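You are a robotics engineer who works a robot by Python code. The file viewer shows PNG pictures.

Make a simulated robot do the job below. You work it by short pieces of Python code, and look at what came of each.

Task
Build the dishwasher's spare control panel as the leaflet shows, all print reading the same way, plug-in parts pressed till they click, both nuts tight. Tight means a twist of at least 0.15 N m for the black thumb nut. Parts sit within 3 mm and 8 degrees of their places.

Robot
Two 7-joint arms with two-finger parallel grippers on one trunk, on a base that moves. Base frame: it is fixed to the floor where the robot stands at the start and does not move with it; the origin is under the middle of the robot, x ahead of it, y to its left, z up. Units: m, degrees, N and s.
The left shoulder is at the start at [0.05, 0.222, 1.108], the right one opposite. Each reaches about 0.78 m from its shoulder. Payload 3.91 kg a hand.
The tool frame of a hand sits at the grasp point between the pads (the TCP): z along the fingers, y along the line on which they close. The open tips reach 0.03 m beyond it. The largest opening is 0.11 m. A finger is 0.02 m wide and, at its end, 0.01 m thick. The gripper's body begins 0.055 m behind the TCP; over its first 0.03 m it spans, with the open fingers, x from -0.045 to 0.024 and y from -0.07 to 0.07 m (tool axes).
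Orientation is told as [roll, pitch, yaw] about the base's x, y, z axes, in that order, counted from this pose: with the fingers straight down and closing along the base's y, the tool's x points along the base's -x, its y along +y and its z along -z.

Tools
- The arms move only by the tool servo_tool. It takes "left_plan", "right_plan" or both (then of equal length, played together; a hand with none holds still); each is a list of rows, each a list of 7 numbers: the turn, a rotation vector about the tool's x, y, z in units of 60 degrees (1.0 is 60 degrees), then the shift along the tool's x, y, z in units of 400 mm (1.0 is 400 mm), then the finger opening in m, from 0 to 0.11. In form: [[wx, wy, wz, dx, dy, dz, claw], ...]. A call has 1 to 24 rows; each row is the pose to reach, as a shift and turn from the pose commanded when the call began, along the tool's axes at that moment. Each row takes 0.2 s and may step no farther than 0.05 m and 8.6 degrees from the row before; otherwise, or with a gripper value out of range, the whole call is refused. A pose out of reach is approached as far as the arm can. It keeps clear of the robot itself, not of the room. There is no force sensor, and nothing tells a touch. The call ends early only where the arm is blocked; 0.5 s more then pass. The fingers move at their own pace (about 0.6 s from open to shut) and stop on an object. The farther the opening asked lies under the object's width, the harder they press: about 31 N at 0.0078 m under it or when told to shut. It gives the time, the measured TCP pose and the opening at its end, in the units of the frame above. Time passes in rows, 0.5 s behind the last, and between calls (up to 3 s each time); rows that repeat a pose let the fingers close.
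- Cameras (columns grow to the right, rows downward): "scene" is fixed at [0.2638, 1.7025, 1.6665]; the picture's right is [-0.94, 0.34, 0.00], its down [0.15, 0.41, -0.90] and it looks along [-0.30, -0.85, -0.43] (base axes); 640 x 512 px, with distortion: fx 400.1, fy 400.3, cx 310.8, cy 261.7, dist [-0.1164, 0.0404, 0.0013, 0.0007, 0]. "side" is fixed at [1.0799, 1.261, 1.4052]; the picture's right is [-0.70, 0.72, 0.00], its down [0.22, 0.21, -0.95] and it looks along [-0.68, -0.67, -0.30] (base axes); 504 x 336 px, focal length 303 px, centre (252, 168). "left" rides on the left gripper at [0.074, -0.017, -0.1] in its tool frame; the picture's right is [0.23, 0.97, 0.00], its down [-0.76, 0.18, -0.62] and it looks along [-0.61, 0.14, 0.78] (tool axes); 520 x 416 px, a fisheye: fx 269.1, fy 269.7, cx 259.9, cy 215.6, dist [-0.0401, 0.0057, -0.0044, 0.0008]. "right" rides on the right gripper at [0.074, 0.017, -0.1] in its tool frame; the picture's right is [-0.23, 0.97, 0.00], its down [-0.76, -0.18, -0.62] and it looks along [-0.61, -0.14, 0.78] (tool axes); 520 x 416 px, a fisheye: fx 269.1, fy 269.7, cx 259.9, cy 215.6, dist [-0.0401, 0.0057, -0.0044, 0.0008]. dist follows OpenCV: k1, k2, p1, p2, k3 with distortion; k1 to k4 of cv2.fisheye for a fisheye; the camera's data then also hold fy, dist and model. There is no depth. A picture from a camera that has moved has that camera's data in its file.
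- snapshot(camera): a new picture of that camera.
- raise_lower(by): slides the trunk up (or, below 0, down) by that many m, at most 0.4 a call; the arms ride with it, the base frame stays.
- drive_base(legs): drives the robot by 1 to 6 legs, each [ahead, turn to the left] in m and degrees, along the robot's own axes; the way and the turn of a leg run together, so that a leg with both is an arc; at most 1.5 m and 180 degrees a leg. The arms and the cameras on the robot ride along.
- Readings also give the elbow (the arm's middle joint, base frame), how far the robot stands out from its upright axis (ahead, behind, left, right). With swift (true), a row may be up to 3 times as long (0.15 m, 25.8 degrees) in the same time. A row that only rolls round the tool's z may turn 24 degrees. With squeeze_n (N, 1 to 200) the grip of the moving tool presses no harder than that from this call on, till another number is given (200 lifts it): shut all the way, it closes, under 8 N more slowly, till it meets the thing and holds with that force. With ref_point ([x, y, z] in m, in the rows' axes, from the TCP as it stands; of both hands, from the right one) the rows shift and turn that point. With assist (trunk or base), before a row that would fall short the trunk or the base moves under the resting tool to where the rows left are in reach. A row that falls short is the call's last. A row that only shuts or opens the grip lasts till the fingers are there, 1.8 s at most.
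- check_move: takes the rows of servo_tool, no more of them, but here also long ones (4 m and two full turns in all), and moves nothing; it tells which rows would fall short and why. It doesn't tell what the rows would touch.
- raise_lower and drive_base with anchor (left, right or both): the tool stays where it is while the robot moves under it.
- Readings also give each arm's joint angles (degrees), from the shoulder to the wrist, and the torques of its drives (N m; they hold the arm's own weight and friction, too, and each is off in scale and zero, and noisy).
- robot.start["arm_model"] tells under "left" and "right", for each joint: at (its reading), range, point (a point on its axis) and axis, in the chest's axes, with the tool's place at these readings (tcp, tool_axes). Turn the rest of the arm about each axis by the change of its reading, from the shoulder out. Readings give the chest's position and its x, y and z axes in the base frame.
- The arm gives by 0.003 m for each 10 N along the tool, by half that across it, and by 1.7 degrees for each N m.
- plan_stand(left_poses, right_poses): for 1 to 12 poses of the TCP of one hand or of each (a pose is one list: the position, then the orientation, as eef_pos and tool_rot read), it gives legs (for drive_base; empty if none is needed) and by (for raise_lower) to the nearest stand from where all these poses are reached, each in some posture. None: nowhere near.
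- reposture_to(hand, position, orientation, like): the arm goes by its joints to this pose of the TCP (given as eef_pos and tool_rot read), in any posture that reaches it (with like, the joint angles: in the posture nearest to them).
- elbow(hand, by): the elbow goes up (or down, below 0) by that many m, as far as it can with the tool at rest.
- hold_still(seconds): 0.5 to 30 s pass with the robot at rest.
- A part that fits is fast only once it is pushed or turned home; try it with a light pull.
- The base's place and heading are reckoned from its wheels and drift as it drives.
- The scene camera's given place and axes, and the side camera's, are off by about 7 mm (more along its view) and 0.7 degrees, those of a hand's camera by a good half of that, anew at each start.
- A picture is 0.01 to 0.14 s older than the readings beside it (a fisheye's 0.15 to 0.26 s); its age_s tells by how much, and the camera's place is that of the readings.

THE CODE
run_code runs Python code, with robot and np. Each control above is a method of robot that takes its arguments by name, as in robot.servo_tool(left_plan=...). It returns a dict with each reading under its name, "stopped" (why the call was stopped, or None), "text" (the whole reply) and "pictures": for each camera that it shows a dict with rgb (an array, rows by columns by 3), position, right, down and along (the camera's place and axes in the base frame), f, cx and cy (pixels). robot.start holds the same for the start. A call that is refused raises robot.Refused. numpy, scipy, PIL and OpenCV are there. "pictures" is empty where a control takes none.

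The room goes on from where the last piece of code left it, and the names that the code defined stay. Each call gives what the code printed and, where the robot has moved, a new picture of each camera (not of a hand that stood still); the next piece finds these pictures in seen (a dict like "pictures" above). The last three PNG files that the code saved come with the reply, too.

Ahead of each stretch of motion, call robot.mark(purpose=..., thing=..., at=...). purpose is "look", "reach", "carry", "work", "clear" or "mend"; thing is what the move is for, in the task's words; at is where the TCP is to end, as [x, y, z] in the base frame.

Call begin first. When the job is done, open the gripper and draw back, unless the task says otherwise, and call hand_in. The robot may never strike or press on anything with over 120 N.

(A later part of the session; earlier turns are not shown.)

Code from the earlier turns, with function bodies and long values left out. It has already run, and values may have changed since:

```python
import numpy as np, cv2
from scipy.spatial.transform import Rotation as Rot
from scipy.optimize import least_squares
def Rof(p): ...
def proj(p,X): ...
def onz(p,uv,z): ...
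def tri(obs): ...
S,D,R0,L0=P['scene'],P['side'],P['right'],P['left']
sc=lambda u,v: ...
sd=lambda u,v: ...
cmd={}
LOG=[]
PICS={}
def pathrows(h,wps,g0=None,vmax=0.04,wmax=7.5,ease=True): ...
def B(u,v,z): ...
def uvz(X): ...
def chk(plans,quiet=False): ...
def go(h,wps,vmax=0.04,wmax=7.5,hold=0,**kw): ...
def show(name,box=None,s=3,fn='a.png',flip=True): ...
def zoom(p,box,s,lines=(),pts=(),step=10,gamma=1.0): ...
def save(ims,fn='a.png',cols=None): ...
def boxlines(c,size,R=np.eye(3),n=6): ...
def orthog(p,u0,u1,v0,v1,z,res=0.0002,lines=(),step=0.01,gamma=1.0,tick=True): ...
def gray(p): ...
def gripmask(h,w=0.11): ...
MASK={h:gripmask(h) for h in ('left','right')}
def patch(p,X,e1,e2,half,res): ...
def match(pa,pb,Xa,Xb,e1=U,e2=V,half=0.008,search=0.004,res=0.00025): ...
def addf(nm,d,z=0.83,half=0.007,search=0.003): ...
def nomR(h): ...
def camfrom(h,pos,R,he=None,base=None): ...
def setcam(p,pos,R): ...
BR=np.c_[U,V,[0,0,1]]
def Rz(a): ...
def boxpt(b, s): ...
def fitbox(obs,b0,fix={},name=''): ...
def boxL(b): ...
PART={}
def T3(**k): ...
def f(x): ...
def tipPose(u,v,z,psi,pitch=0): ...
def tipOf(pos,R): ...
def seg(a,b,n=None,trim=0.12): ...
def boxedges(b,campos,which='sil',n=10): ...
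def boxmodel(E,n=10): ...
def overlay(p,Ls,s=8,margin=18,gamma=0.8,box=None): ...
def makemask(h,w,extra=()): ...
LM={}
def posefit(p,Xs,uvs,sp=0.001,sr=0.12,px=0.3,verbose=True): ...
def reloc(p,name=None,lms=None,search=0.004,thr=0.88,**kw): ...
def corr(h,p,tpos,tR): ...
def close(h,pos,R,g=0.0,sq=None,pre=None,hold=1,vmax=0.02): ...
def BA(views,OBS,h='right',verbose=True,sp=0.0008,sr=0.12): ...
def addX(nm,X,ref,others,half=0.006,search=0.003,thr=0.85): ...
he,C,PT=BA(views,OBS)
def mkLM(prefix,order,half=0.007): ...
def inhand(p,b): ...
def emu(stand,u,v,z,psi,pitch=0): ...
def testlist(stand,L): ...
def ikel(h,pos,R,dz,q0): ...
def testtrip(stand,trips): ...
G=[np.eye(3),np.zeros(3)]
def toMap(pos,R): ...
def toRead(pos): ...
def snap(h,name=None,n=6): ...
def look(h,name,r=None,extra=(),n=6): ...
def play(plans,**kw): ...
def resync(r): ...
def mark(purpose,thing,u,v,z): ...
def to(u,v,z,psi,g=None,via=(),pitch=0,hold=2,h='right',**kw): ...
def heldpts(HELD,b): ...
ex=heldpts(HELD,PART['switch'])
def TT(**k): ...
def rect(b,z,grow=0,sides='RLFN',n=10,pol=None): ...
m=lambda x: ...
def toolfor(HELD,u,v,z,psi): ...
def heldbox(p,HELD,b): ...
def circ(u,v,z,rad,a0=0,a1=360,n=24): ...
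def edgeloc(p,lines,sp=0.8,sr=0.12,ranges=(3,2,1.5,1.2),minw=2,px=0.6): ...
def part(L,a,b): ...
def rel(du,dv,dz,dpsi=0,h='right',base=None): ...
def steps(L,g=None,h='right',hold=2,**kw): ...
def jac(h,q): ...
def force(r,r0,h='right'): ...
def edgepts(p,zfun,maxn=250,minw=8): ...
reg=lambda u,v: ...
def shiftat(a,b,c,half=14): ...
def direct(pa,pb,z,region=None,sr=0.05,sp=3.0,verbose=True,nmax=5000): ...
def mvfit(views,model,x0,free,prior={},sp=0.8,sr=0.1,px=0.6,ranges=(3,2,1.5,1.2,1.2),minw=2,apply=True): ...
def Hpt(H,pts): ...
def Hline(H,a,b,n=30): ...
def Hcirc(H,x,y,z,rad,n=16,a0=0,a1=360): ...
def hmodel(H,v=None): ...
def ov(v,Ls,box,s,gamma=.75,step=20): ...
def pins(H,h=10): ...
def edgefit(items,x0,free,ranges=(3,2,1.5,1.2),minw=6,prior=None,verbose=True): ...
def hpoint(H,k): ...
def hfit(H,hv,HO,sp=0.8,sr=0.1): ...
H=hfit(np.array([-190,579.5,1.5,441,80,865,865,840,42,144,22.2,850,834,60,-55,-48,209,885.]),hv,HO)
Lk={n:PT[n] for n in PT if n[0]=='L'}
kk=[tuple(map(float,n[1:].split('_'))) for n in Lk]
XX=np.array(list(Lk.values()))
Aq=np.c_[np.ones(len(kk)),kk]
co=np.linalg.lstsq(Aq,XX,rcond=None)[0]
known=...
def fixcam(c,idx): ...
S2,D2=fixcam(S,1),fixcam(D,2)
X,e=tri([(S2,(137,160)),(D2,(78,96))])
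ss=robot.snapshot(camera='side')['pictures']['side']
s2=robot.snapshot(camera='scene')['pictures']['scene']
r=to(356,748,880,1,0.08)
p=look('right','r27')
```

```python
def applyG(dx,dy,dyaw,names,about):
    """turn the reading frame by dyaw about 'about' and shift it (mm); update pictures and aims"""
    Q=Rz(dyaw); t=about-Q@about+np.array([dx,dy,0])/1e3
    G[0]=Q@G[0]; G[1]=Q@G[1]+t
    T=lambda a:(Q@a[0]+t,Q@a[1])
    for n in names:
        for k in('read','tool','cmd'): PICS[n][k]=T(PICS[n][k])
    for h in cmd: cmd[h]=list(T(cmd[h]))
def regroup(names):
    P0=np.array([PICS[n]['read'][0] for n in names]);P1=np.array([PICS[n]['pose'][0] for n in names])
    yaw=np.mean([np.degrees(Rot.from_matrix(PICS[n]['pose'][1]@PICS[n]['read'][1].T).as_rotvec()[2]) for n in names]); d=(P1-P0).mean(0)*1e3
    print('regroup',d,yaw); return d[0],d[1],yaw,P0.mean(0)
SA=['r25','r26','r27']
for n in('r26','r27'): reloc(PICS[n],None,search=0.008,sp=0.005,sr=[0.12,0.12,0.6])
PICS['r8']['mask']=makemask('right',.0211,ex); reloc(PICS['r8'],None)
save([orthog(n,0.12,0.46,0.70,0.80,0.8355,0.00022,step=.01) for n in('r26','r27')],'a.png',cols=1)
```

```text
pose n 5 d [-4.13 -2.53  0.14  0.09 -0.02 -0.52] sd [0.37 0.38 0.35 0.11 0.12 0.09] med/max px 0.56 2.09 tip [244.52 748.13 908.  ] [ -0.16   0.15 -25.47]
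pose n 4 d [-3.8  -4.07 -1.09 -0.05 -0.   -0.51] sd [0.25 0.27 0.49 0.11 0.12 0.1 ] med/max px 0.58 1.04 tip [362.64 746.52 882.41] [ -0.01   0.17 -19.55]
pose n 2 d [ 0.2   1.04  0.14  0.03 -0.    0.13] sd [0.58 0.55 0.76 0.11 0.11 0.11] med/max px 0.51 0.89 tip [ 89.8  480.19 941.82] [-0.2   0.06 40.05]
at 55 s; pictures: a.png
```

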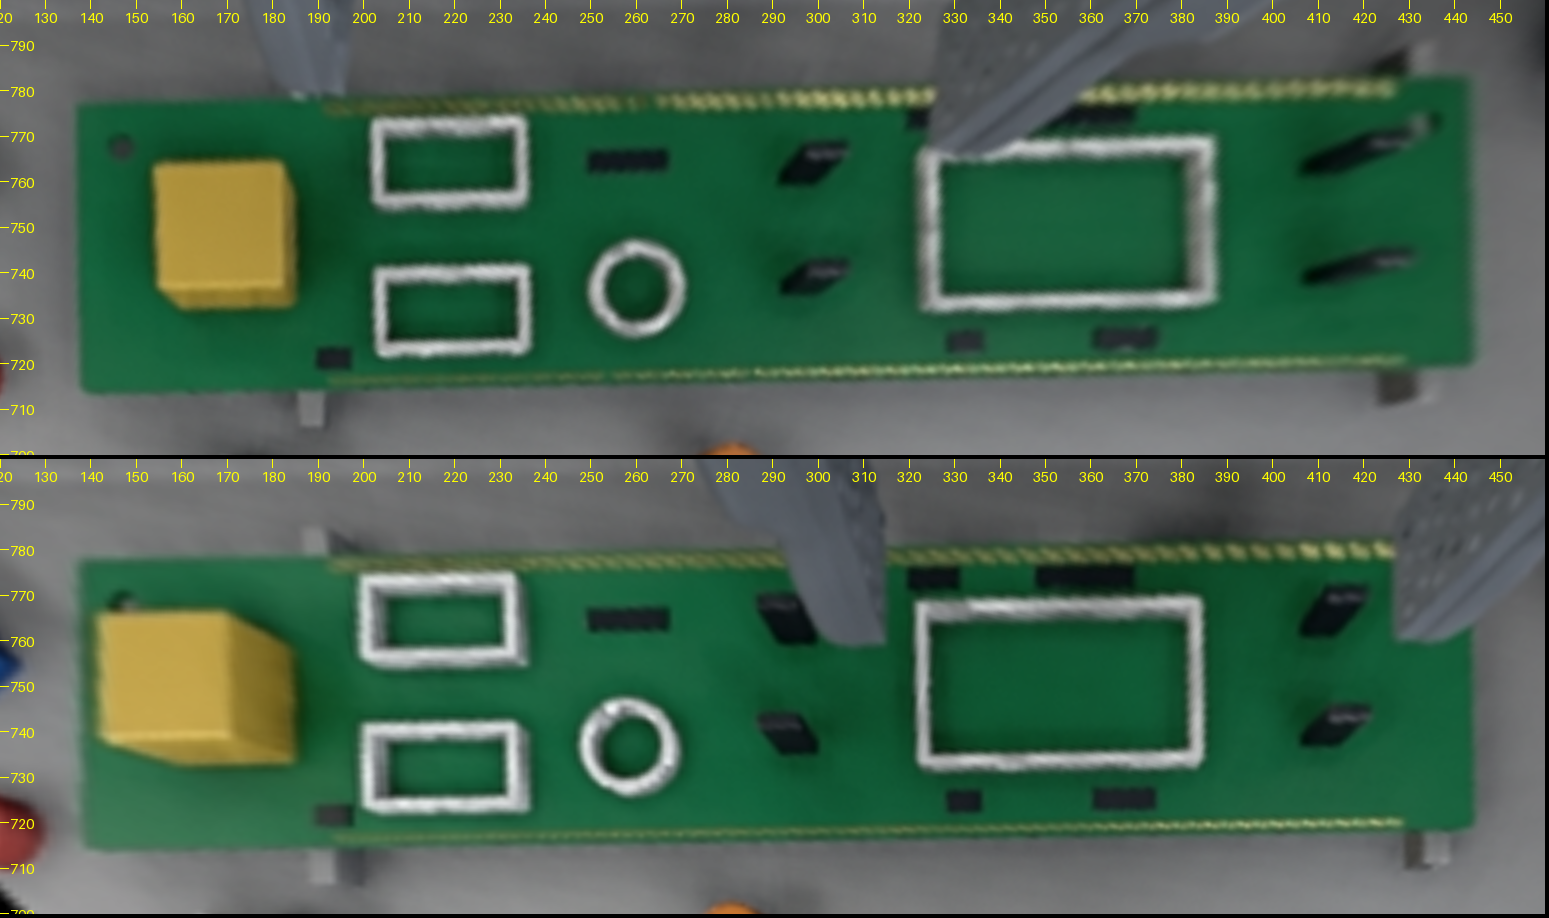

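```python
def lin(p,gm=2.2):
    q=dict(p); a=(p['rgb']/255.)**gm; q['rgb']=a/np.percentile(a[40:260,120:400],60)*90; return q
for gm in(1.0,1.6,2.2):
    b=PART['switch']
    print(gm,end=' '); _=edgefit([(lin(PICS[v],gm),boxmodel(boxedges(b,PICS[v]['position'],'sil'))) for v in('r5','r0','r6b')],b,range(7),minw=3)
p=PICS['r6b']; y=150; print(np.c_[np.arange(224,238),p['rgb'][y,224:238]].T); print(PICS['r27']['rgb'][125:140,255].T)
```

```text
1.0 fit [460.54 492.92 825.54 -11.88  28.86  21.2   15.98] n 180 / 180 rms 0.17
1.6 fit [460.49 492.94 825.17 -11.96  29.1   21.43  16.18] n 180 / 180 rms 0.16
2.2 fit [460.44 492.96 824.92 -12.02  29.31  21.61  16.33] n 180 / 180 rms 0.16
[[224 225 226 227 228 229 230 231 232 233 234 235 236 237]
 [ 77  73  71  67  58  44  37  41  42  41  41  40  39  38]
 [ 77  74  71  68  60  47  40  43  44  43  42  42  41  40]
 [ 79  76  73  70  63  50  44  48  49  48  48  47  46  45]]
[[121 159 172 149  97  39  16  14  12  12  12  13  14  15  14]
 [129 163 175 156 116  73  66  72  74  75  77  80  82  84  86]
 [127 163 174 152 103  52  36  39  40  41  43  45  47  49  50]]
at 55 s; pictures: none, as the robot has not moved
```

```python
_edgefit=edgefit
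def edgefit(items,*a,**k): return _edgefit([(lin(p,2.1),m) for p,m in items],*a,**k)
applyG(*regroup(SA)[:3],SA,regroup(SA)[3])
def framesil(H,cam,cx,cy,L,W,z0,h,inner=False,n=8,pol=(1,0,0),sides='RFLN'):
    """silhouette lines of a box (or of the hole in a frame), CCW; pol = colour direction of the body"""
    c=(uvz(cam)*1e3-[H[0],H[1],0])@Rz(H[2])-[cx,cy,0]; out=[]
    S_={'R':((L/2,-W/2),(L/2,W/2),c[0]>L/2),'F':((L/2,W/2),(-L/2,W/2),c[1]>W/2),'L':((-L/2,W/2),(-L/2,-W/2),c[0]<-L/2),'N':((-L/2,-W/2),(L/2,-W/2),c[1]<-W/2)}
    for s_ in sides:
        a,b,outside=S_[s_]; a=np.array(a);b=np.array(b); z=z0 if outside!=inner else z0+h; t=0.22 if inner else 0.12
        out.append((Hline(H,(*(a+(b-a)*t+[cx,cy]),z),(*(a+(b-a)*(1-t)+[cx,cy]),z),n),np.array(pol)*(1 if inner else -1)))
    return out
def ringsil(H,cam,cx,cy,rad,z0,h,inner=False,n=20,pol=(1,0,0)):
    c=(uvz(cam)*1e3-[H[0],H[1],0])@Rz(H[2])-[cx,cy,0]; a0=np.degrees(np.arctan2(c[1],c[0])); out=[]
    for facing,(s,e) in((True,(-75,75)),(False,(105,255))):
        out.append((Hcirc(H,cx,cy,z0 if facing!=inner else z0+h,rad,n//2,a0+s,a0+e),np.array(pol)*(1 if inner else -1)))
    return out
BN=dict(u=290.7,v=748.3,psi=1.05,z=835.5,L=306,W=63.3,sh=3.5,t=2,rx=-71.2,ry=16.3,rL=33,rW=18,zx=-31.3,zy=-10.8,zr=10,dx=62.7,dy=0.8,dL=62,dW=36,tx=-119.5,ty=0,tL=26,tW=26,th=14,
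 c1x=-32.2,c1y=17,c2x=76.5,c2y=-24.6,c3x=41.3,c3y=-24.3,ch=0.5)
BK=list(BN); B0=np.array(list(BN.values()),float)
GREEN=(-.8,.55,-.25)
def bmodel(x,v,full=True):
    d=dict(zip(BK,x)); cam=PICS[v]['position'] if isinstance(v,str) else v; z=d['z']; out=[]
    out+=framesil(x,cam,0,0,d['L'],d['W'],z-2,2,n=30,pol=(-.7,.1,-.7),sides='N')+framesil(x,cam,0,0,d['L'],d['W'],z-2,2,n=10,pol=(-.7,.1,-.7),sides='RL')
    out+=[(Hline(x,(-105,d['W']/2,z),(-148,d['W']/2,z),10),(.7,-.1,.7))]
    for cx,cy,L,W in((d['rx'],d['ry'],d['rL'],d['rW']),(d['rx'],-d['ry'],d['rL'],d['rW']),(d['dx'],d['dy'],d['dL'],d['dW'])):
        out+=framesil(x,cam,cx,cy,L,W,z,d['sh'],pol=(.5,0,.5))+framesil(x,cam,cx,cy,L-2*d['t'],W-2*d['t'],z,d['sh'],True,pol=(.5,0,.5))
    out+=ringsil(x,cam,d['zx'],d['zy'],d['zr'],z,d['sh'],pol=(.5,0,.5))+ringsil(x,cam,d['zx'],d['zy'],d['zr']-d['t'],z,d['sh'],True,pol=(.5,0,.5))
    out+=framesil(x,cam,d['tx'],d['ty'],d['tL'],d['tW'],z,d['th'],pol=(1,0,0))
    for k,L in(('c1',17.5),('c2',13.5),('c3',7.5)): out+=framesil(x,cam,d[k+'x'],d[k+'y'],L,4.7,z,d['ch'],n=4,pol=(0,-1.5,0))
    return out
for v in('r3','r4'): PICS[v]['mask']=MASK['right']
bv=['r26','r27','r4','r8','r25']
BD=mvfit(bv,bmodel,B0,range(len(B0)-1),ranges=(3,2,1.5,1.2,1.2),minw=3); print(dict(zip(BK,BD.round(2).tolist())))
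save([ov('r26',bmodel(BD,'r26'),(40,40,440,220),3.8),ov('r27',bmodel(BD,'r27'),(120,60,520,220),3.8)],'a.png',cols=1)
```

```text
regroup [-3.0242 -3.2616 -0.0301] -0.45803775571318206
regroup [-3.0242 -3.2616 -0.0301] -0.45803775571318206
x [ 290.72  747.65    0.95  837.28  304.7    64.24    3.7     1.55  -70.92   15.88   32.54   17.61  -31.    -12.02    9.46   61.92    0.44   60.59   34.8
 -117.88   -1.06   24.99   24.84   14.23  -31.93   16.33   75.65  -24.15   40.98  -24.22    0.5 ]
   r26 [-1.34  0.61  0.08  0.05  0.02 -0.14]
   r27 [ 0.11 -0.55 -0.72 -0.03 -0.    0.06]
   r4 [ 2.48 -0.2   0.08 -0.06 -0.08  0.14]
   r8 [ 0.43  0.86  0.17 -0.01 -0.    0.09]
   r25 [ 0.19 -0.89  0.45 -0.02 -0.03 -0.02]
{'u': 290.72, 'v': 747.65, 'psi': 0.95, 'z': 837.28, 'L': 304.7, 'W': 64.24, 'sh': 3.7, 't': 1.55, 'rx': -70.92, 'ry': 15.88, 'rL': 32.54, 'rW': 17.61, 'zx': -31.0, 'zy': -12.02, 'zr': 9.46, 'dx': 61.92, 'dy': 0.44, 'dL': 60.59, 'dW': 34.8, 'tx': -117.88, 'ty': -1.06, 'tL': 24.99, 'tW': 24.84, 'th': 14.23, 'c1x': -31.93, 'c1y': 16.33, 'c2x': 75.65, 'c2y': -24.15, 'c3x': 40.98, 'c3y': -24.22, 'ch': 0.5}
at 55 s; pictures: a.png
```

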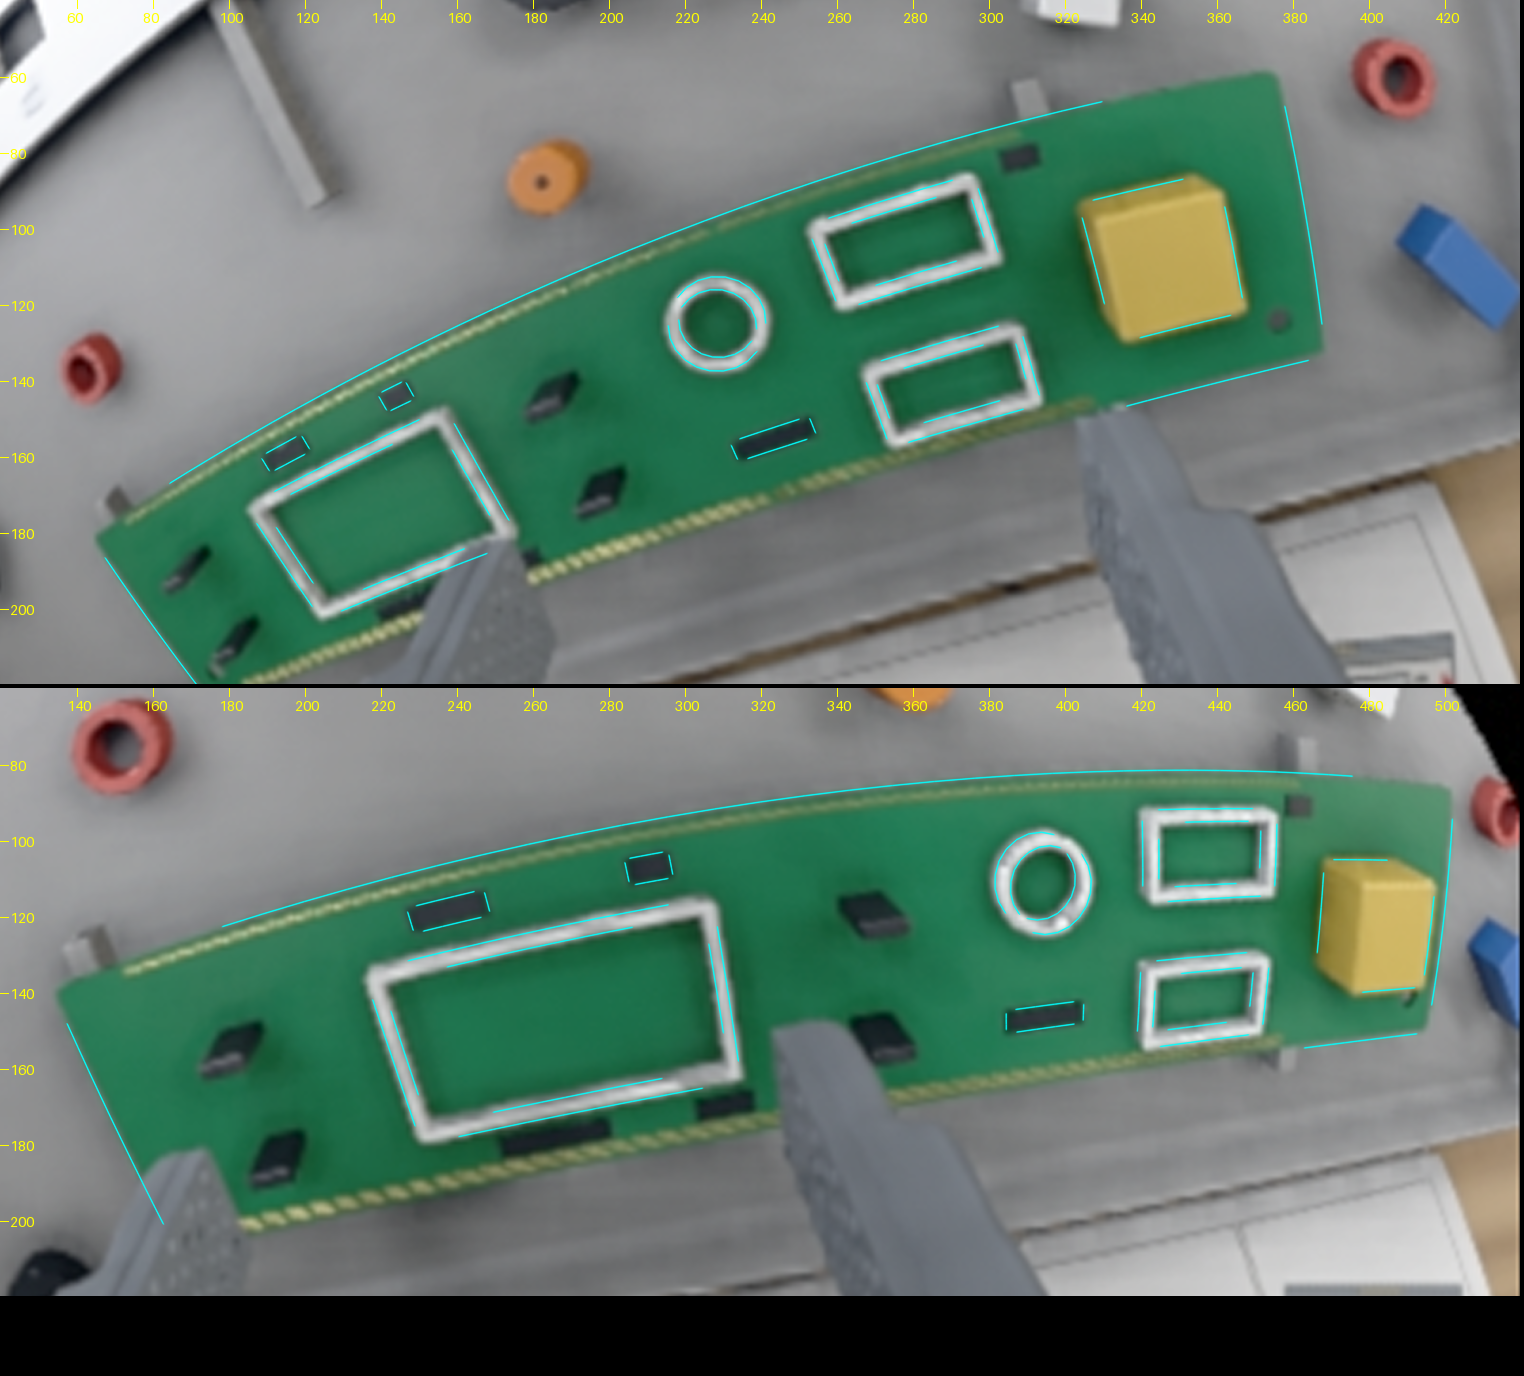

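```python
def toB(X,Hh): return (uvz(X)*1e3-[Hh[0],Hh[1],0])@Rz(Hh[2])
print('holeL',toB(onz(PICS['r26'],(376.3,124),.8368)[0],BD),'holeR',toB(PT['bd_hR'],BD))
p=PICS['r27']; c=uvz(Hpt(BD,(61.9,0.44,0))[0])*1e3
pos,R=corr('right',p,*tipPose(c[0],c[1],838.5,BD[2])); rf=LOG[-1][1]
rows=pathrows('right',[(pos+[0,0,.008],R,0.071)],vmax=0.02)+[(pos+[0,0,.004],R,.071),(pos,R,.071),(pos,R,.071),(pos,R,.071)]
assert chk({'right':rows}); r=play({'right':rows}); print('F',force(r,rf))
def bloc(p,x,name,extra=None,**k):
    L=bmodel(x,name)+(extra or []); edgeloc(p,L,minw=3,**k)
p=look('right','r28'); bloc(p,BD,'r28'); print('target',c)
save([ov('r28',bmodel(BD,'r28'),(100,80,520,260),3.8)],'a.png',cols=1)
```

```text
holeL [-142.6168   21.674   836.8   ] holeR [144.8163  23.989  832.8599]
right t 56.6 err uvz [1.3 2.4 2.3] w 0.0709 q [73.8, 69.9, -77.9, 69.3, 85.9, -85.0, 16.7] tq [10.67, 2.41, 4.92, -0.53, -0.05, -0.01, -0.02]
F [ 0.5 -0.   0.2]
r28 read tip [351.68 750.05 837.65] [-0.05 -0.19  0.97] cmd tip [350.61 748.14 835.72] w 0.0709
fit [-0.51  0.37  0.16 -0.1  -0.01 -0.01] n 320 / 372 rms 0.26
  tip [351.55 749.46 837.81] [-0.14 -0.24  0.96]
target [352.5999 749.1137   0.    ]
at 57 s; pictures: scene, right, side, a.png
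```

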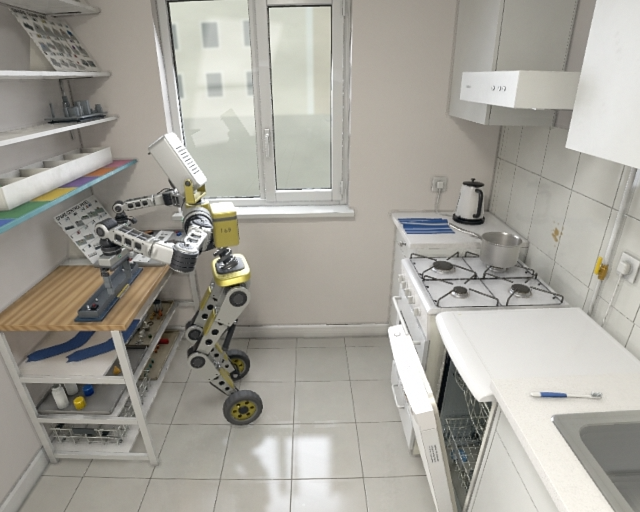

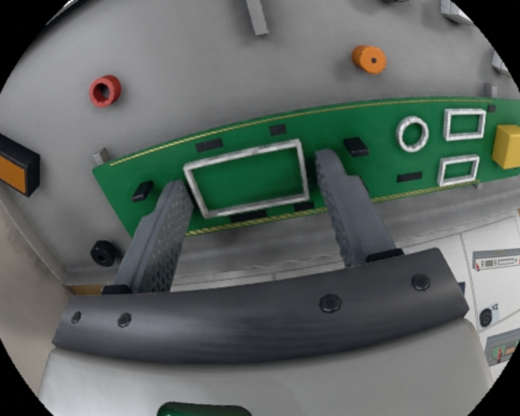

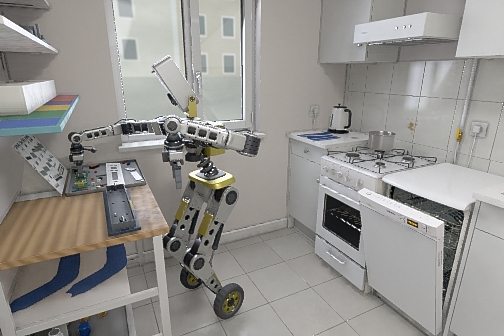

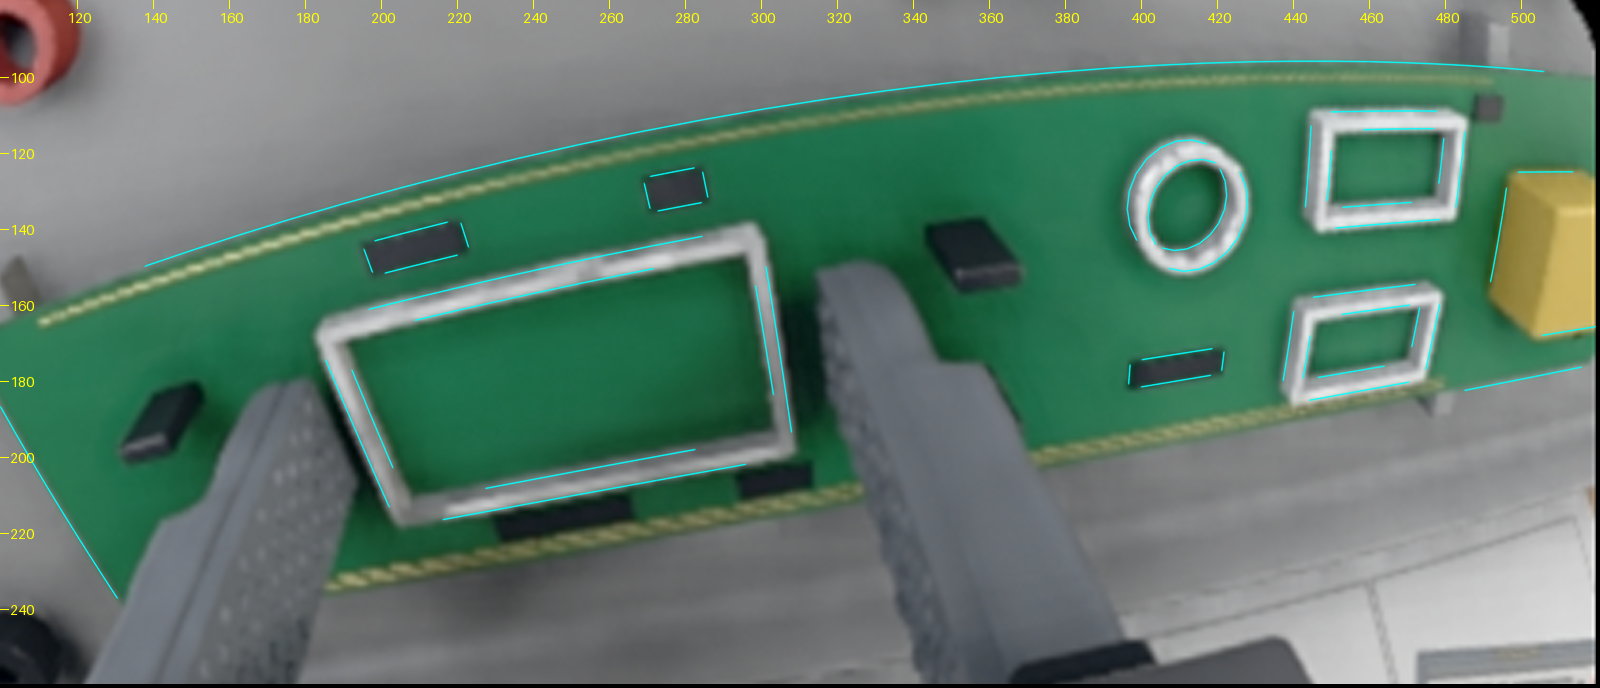

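```python
pos,R=rel(1.0,0,-0.3)
r=play({'right':[(pos,R,0.071),(pos,R,0.0),(pos,R,0.0)]})
p=look('right','r29')
xb=edgefit([(p,lambda x:bmodel(x,'r29'))],BD,[0,1,2,3],minw=3,verbose=False); print(xb[:4])
mark('carry','board',-86,583,846)
r=steps([(0,0,3),(0,0,10),(0,0,22),(0,-5,38),(0,-15,52)])
p=look('right','r30')
def heldfit(p,model,x0,T0,free=range(6),ranges=(3,2,1.5,1.2),minw=3,prior=None):
    """T0=(t,R): part frame in tool frame. model(campos_in_part_world) gives lines around a part at u=v=0, psi=0, z=0"""
    t=camfrom(p['hand'],np.zeros(3),np.eye(3),base=p); t0,R0_=T0
    cam=BR@(R0_.T@(t['position']-t0))
    L0=model(cam)
    def m(x):
        R=R0_@Rot.from_rotvec(np.radians(x[3:])).as_matrix(); out=[]
        for L in L0:
            po=L[1] if isinstance(L,tuple) else None; A=(L[0] if isinstance(L,tuple) else L)@BR@R.T+t0+R0_@x[:3]/1e3
            out.append(A if po is None else (A,po))
        return out
    x=edgefit([(t,m)],np.zeros(6),free,ranges=ranges,minw=minw,prior=prior)
    return (t0+R0_@x[:3]/1e3,R0_@Rot.from_rotvec(np.radians(x[3:])).as_matrix()),[proj(t,L[0] if isinstance(L,tuple) else L) for L in m(x)]
BZ=BD.copy(); BZ[:4]=0
T0=inhand(PICS['r29'],np.r_[xb[0],xb[1],xb[3],xb[2],0,0,0]); print(T0[0]*1e3,T0[1])
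T1,Ls=heldfit(PICS['r29'],lambda cam:bmodel(BZ,cam),None,T0)
T2,Ls=heldfit(p,lambda cam:bmodel(BZ,cam),None,T1); print(T2[0]*1e3,T2[1])
save([zoom(p,(60,70,520,260),3.4,Ls,step=20)],'a.png')
```

```text
right t 57.8 err uvz [-1.9  1.   1.3] w 0.06 q [73.7, 70.1, -77.9, 69.6, 85.9, -84.9, 16.8] tq [9.59, 3.0, 4.31, 0.17, 0.06, 0.12, -0.01]
r29 read tip [350.25 748.83 836.7 ] [-0.03 -0.33  1.01] cmd tip [351.61 748.14 835.42] w 0.06
[288.4478 747.2273   0.9153 836.1917]
right t 59.4 err uvz [1.5 1.5 1. ] w 0.06 q [77.9, 73.9, -74.9, 75.8, 85.7, -92.3, 19.0] tq [10.04, 1.99, 5.43, -0.43, 0.01, 0.06, 0.0]
r30 read tip [352.72 735.04 888.67] [-0.19 -0.26  1.02] cmd tip [351.61 733.14 887.42] w 0.06
[ 0.517  61.817  28.4922] [[ 0.0016 -1.     -0.0057]
 [-1.     -0.0016 -0.0006]
 [ 0.0006  0.0057 -1.    ]]
fit [ 0.35 -0.1   0.14 -0.4   0.28  0.14] n 297 / 372 rms 0.26
fit [-0.03  0.01 -0.05 -0.01 -0.   -0.01] n 296 / 372 rms 0.27
[ 0.6042 61.4985 28.3989] [[-0.0005 -0.9999 -0.0129]
 [-1.      0.0006 -0.0054]
 [ 0.0054  0.0129 -0.9999]]
at 59 s; pictures: scene, right, side, a.png
```

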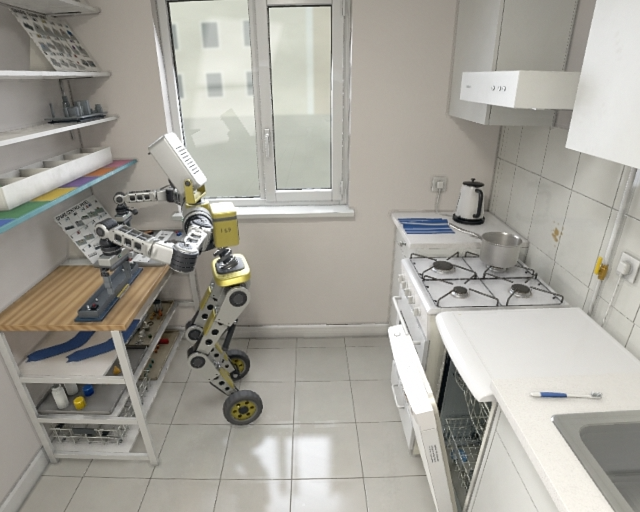

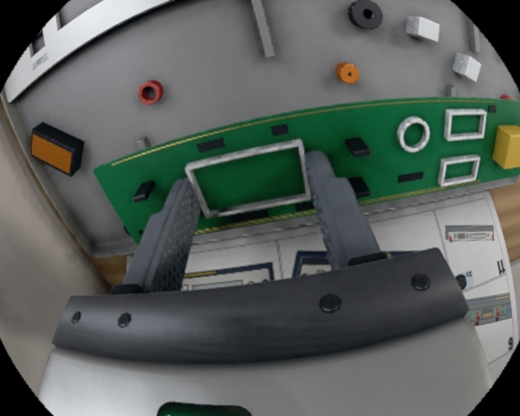

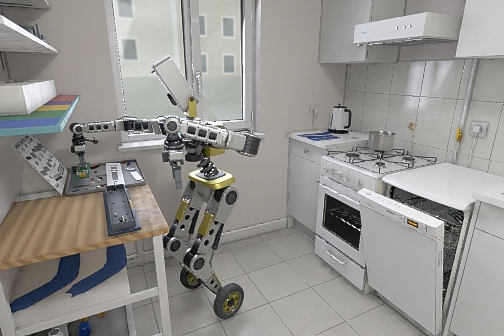

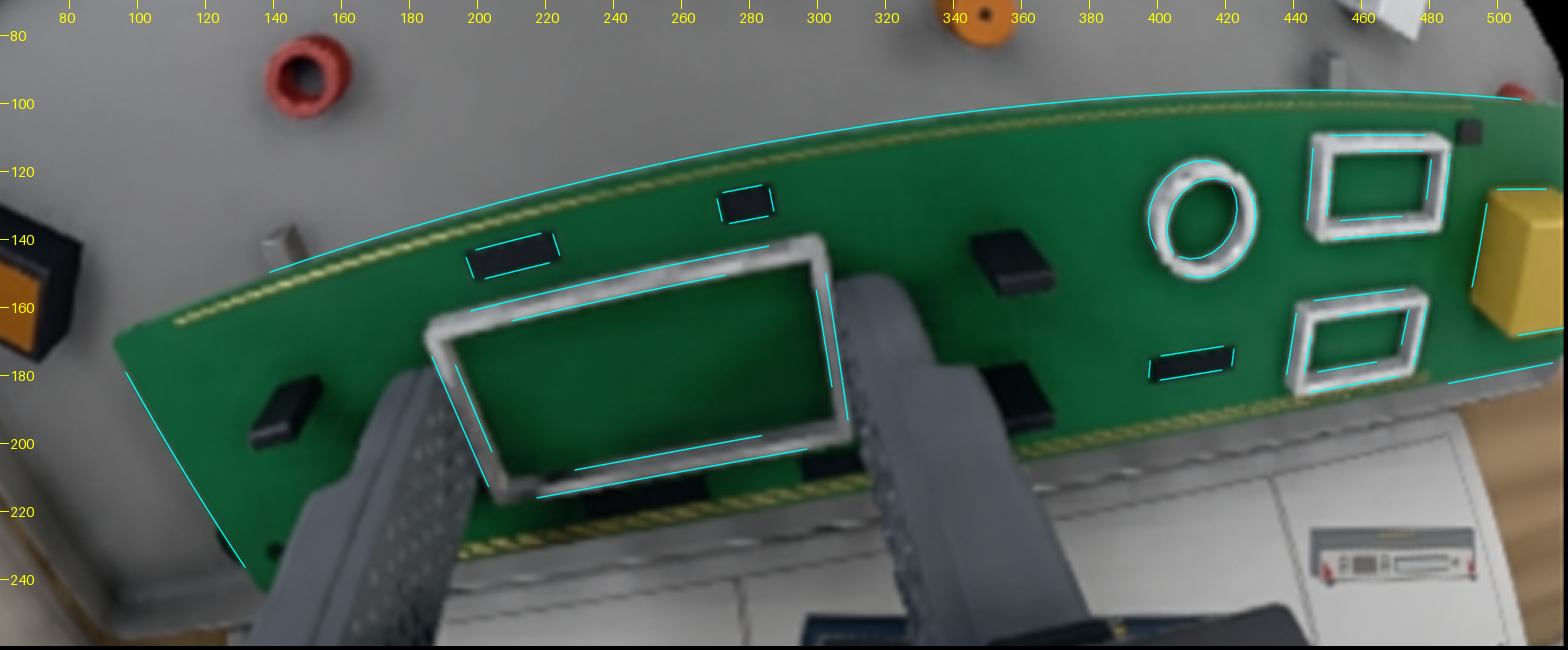

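```python
HELD=T0
ex=[np.vstack(boxlines(HELD[0]+HELD[1]@[0,0,.004],np.array([.31,.069,.014]),HELD[1],n=20))]
def heldmask(h,w,HELD,size,zc):
    m=makemask(h,w); t=camfrom(h,np.zeros(3),np.eye(3))
    for a in np.linspace(-size[0]/2,size[0]/2,13)[:-1]:
        P_=np.vstack(boxlines(HELD[0]+HELD[1]@[a+size[0]/24,0,zc],[size[0]/12,size[1],size[2]],HELD[1],n=3))
        cv2.fillConvexPoly(m,cv2.convexHull(proj(t,P_).astype(np.int32)),0)
    return m
c=uvz(Hpt(H,(H[8],0,0))[0])*1e3
pos,R=toolfor(HELD,c[0]+2,c[1],903,H[2]-.3)
mid=tipPose(250,690,910,1)
r=go('right',[(*mid,0.0),(pos,R,0.0)],hold=2)
p=look('right','r31'); p['mask']=heldmask('right',.06,HELD,(.312,.068,.004),-.001)
YEL=(.6,.6,-1.0)
def hedges(H,v=None,fix=(231.5,57.5)):
    L,W,zr=H[3]/2,H[4]/2,H[6]; out=[]
    out+=[(Hline(H,(-L+8,-W,zr),(L-8,-W,zr),60),1),(Hline(H,(L,-W+4,zr),(L,-12,zr),8),1),(Hline(H,(-L,-12,zr),(-L,-W+4,zr),8),1)]
    for dx,sy in((-1,-1),(0,-1),(1,-1)): out.append((Hcirc(H,H[8]+dx*H[9],sy*H[10],H[7],4.45),-1))
    y0,y1,yl,z=H[14],H[15],H[13],H[12]; ny=-np.array(YEL)
    out+=[(Hline(H,(-yl+3,y0,z),(yl-3,y0,z),24),ny),(Hline(H,(yl,y0+1.5,z),(yl,y1-1.5,z),6),ny),(Hline(H,(-yl,y1-1.5,z),(-yl,y0+1.5,z),6),ny),(Hline(H,(yl-3,y1,z),(-yl+3,y1,z),24),ny)]
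    return out
def pins(H): return [Hcirc(H,H[8]+s*H[9],H[10],z_,2.5) for s in(-1,1) for z_ in(H[7],H[11])]+[Hcirc(H,s*H[16],0,z_,rad) for s in(-1,1) for z_,rad in((H[5],6),(H[17],2.5))]
save([ov('r31',hedges(H)+pins(H),(20,20,520,250),3.2),ov('r25',hedges(H)+pins(H),(250,0,470,110),4)],'a.png',cols=1)
```

```text
right t 62.5 err uvz [-1.9 -0.   2.1] w 0.06 q [84.8, 22.7, -81.3, 96.2, 85.5, -97.1, 90.2] tq [14.11, 0.3, 5.81, 0.22, 0.0, 0.2, -0.03]
r31 read tip [-87.3  582.55 905.02] [-0.03 -0.34  1.35] cmd tip [-84.42 582.27 903.51] w 0.06
at 62 s; pictures: scene, right, side, a.png
```

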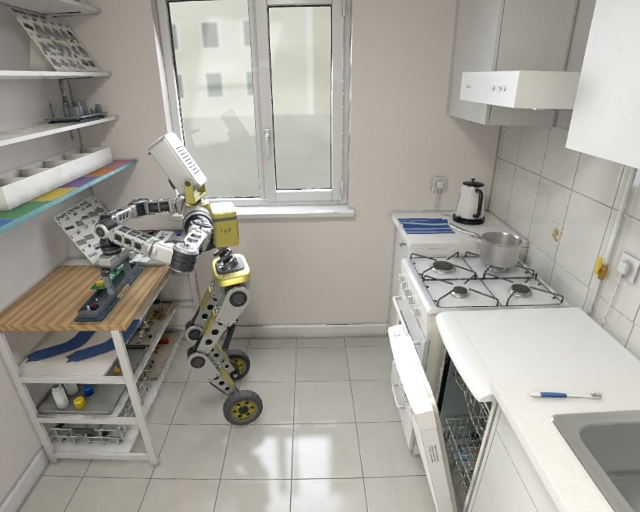

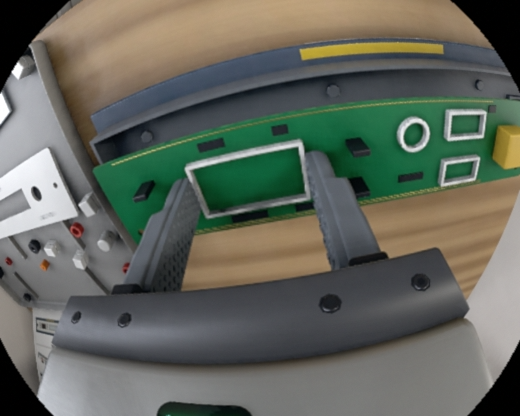

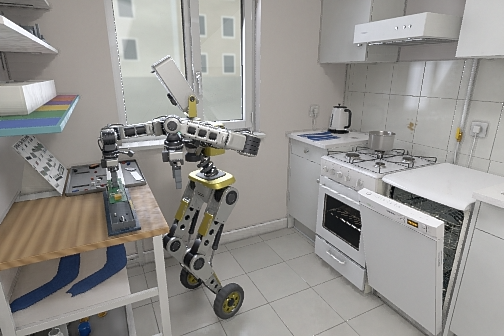

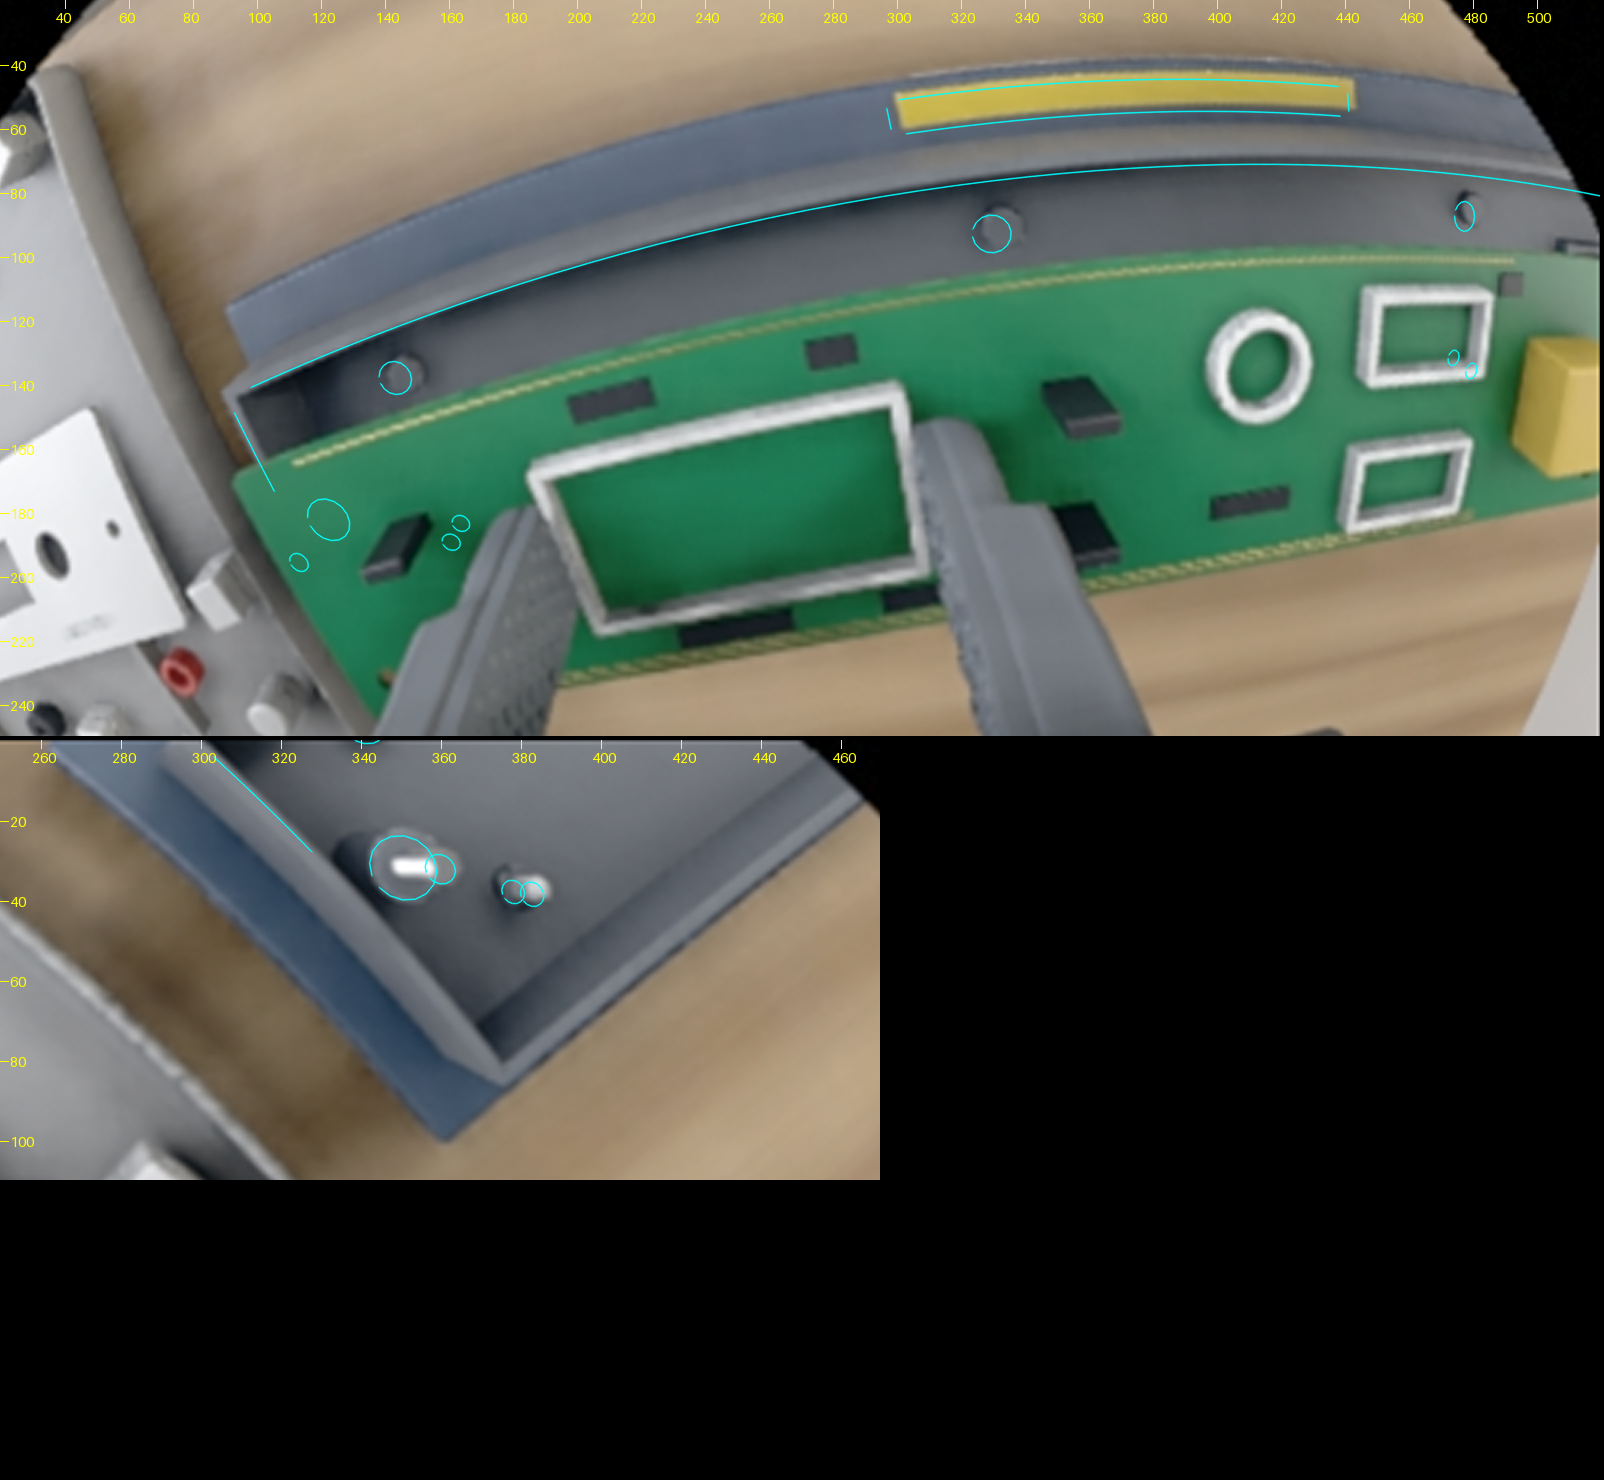

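```python
HA=edgefit([(p,lambda x:hedges(x))],H,[0,1,2],ranges=(5,4,3,2,1.5),minw=2,verbose=False); print(HA[:3])
def jm(x,v):
    h_=x[:18].copy()
    if v in SA: h_[:3]=x[18:21]
    return hedges(h_)
SA+=['r28','r29','r30','r31']
xx=mvfit(['r9','r10','r11','r12','r23','r24','r31'],jm,np.r_[H,HA[:3]],[0,1,2,3,4,6,7,8,9,10,12,13,14,15,18,19,20],prior={k:(H[k],s_) for k,s_ in((0,.5),(1,.5),(3,2),(4,.5),(6,1),(7,1),(8,.3),(9,.5),(10,.12))},ranges=(2,1.5,1.2,1.2))
HB=xx[:18].copy(); HA=xx[:18].copy(); HA[:3]=xx[18:]
def heldin(p,HELD,Hh):
    pos,R=p['pose']; o=toB(pos+R@HELD[0],Hh); M=Rz(-Hh[2])@BR.T@R@HELD[1]
    return o,Rot.from_matrix(M).as_euler('xyz',degrees=True)
print(heldin(p,HELD,HA))
save([ov('r31',hedges(HA)+pins(HA),(80,20,520,170),3.6)],'a.png',cols=1)
```

```text
[-194.0594  577.3743    2.0176]
x [-191.42  579.22    1.5   438.     77.79  865.32  865.41  842.21   43.12  143.3    21.88  851.78  835.61   60.01  -54.46  -46.71  207.4   883.19 -194.14
  577.44    2.03]
   r9 [-0.37  0.26  0.54  0.07  0.    0.2 ]
   r10 [ 0.53 -0.67  0.02 -0.03 -0.01 -0.07]
   r11 [ 0.02 -0.03 -0.26 -0.01  0.01 -0.06]
   r12 [-0.36 -0.23 -0.35 -0.01  0.01 -0.03]
   r23 [ 0.02  0.63  0.52 -0.   -0.   -0.05]
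   r24 [ 0.18 -0.12  0.1  -0.02 -0.02 -0.  ]
   r31 [ 0.   -0.   -0.4  -0.08  0.04 -0.  ]
(array([ 45.1769,   1.5435, 904.015 ]), array([-0.0017, -0.0859, -0.7705]))
at 62 s; pictures: a.png
```

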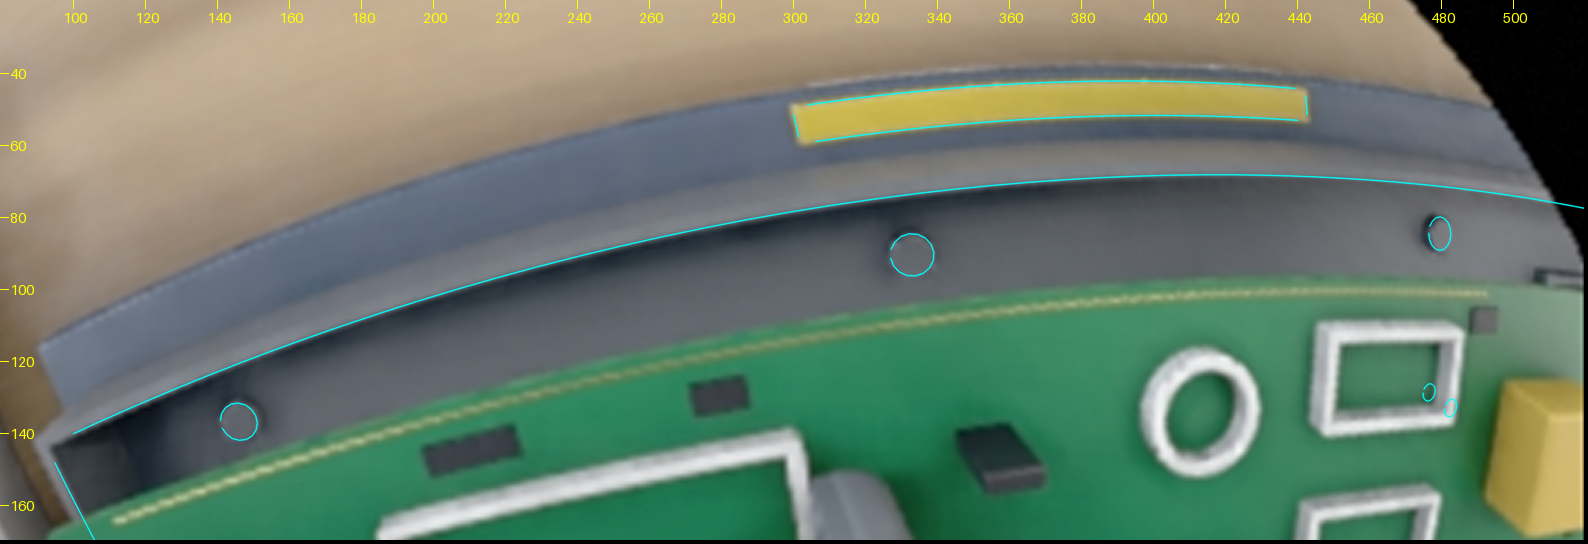

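```python
def place(p,HELD,Hh,x,y,z,psi=0):
    c=uvz(Hpt(Hh,(x,y,0))[0])*1e3; return corr('right',p,*toolfor(HELD,c[0],c[1],z,Hh[2]+psi))
pos,R=place(p,HELD,HA,HA[8],0,860)
r=go('right',[(pos+[0,0,.02],R,0.0),(pos,R,0.0)],vmax=0.012,hold=2); rf=r
p=look('right','r32'); SA.append('r32'); p['mask']=heldmask('right',.06,HELD,(.312,.068,.004),-.001)
edgeloc(p,hedges(HA)); print(heldin(p,HELD,HA))
q=dict(p); q['mask']=makemask('right',.06); T2,Ls=heldfit(q,lambda cam:bmodel(BZ,cam),None,T1)
save([ov('r32',hedges(HA)+pins(HA),(40,20,520,260),3.3)],'a.png',cols=1)
```

```text
right t 63.9 err uvz [-1.4 -0.5  0.2] w 0.06 q [80.3, 22.6, -84.0, 96.0, 80.9, -93.2, 89.4] tq [15.11, -0.02, 5.8, 0.56, 0.01, 0.08, 0.02]
r32 read tip [-88.01 581.62 859.5 ] [-0.12 -0.3   1.85] cmd tip [-86.46 581.48 859.4 ] w 0.06
fit [-0.12 -0.05  0.01 -0.11  0.04  0.03] n 106 / 184 rms 0.12
  tip [-87.87 581.52 859.51] [-0.24 -0.3   1.89]
(array([ 44.5343,  -0.0392, 858.7758]), array([-0.0227, -0.2077, -0.2339]))
fit [-0.18  0.18 -0.32  0.37  0.09 -0.06] n 234 / 372 rms 0.25
at 64 s; pictures: scene, right, side, a.png
```

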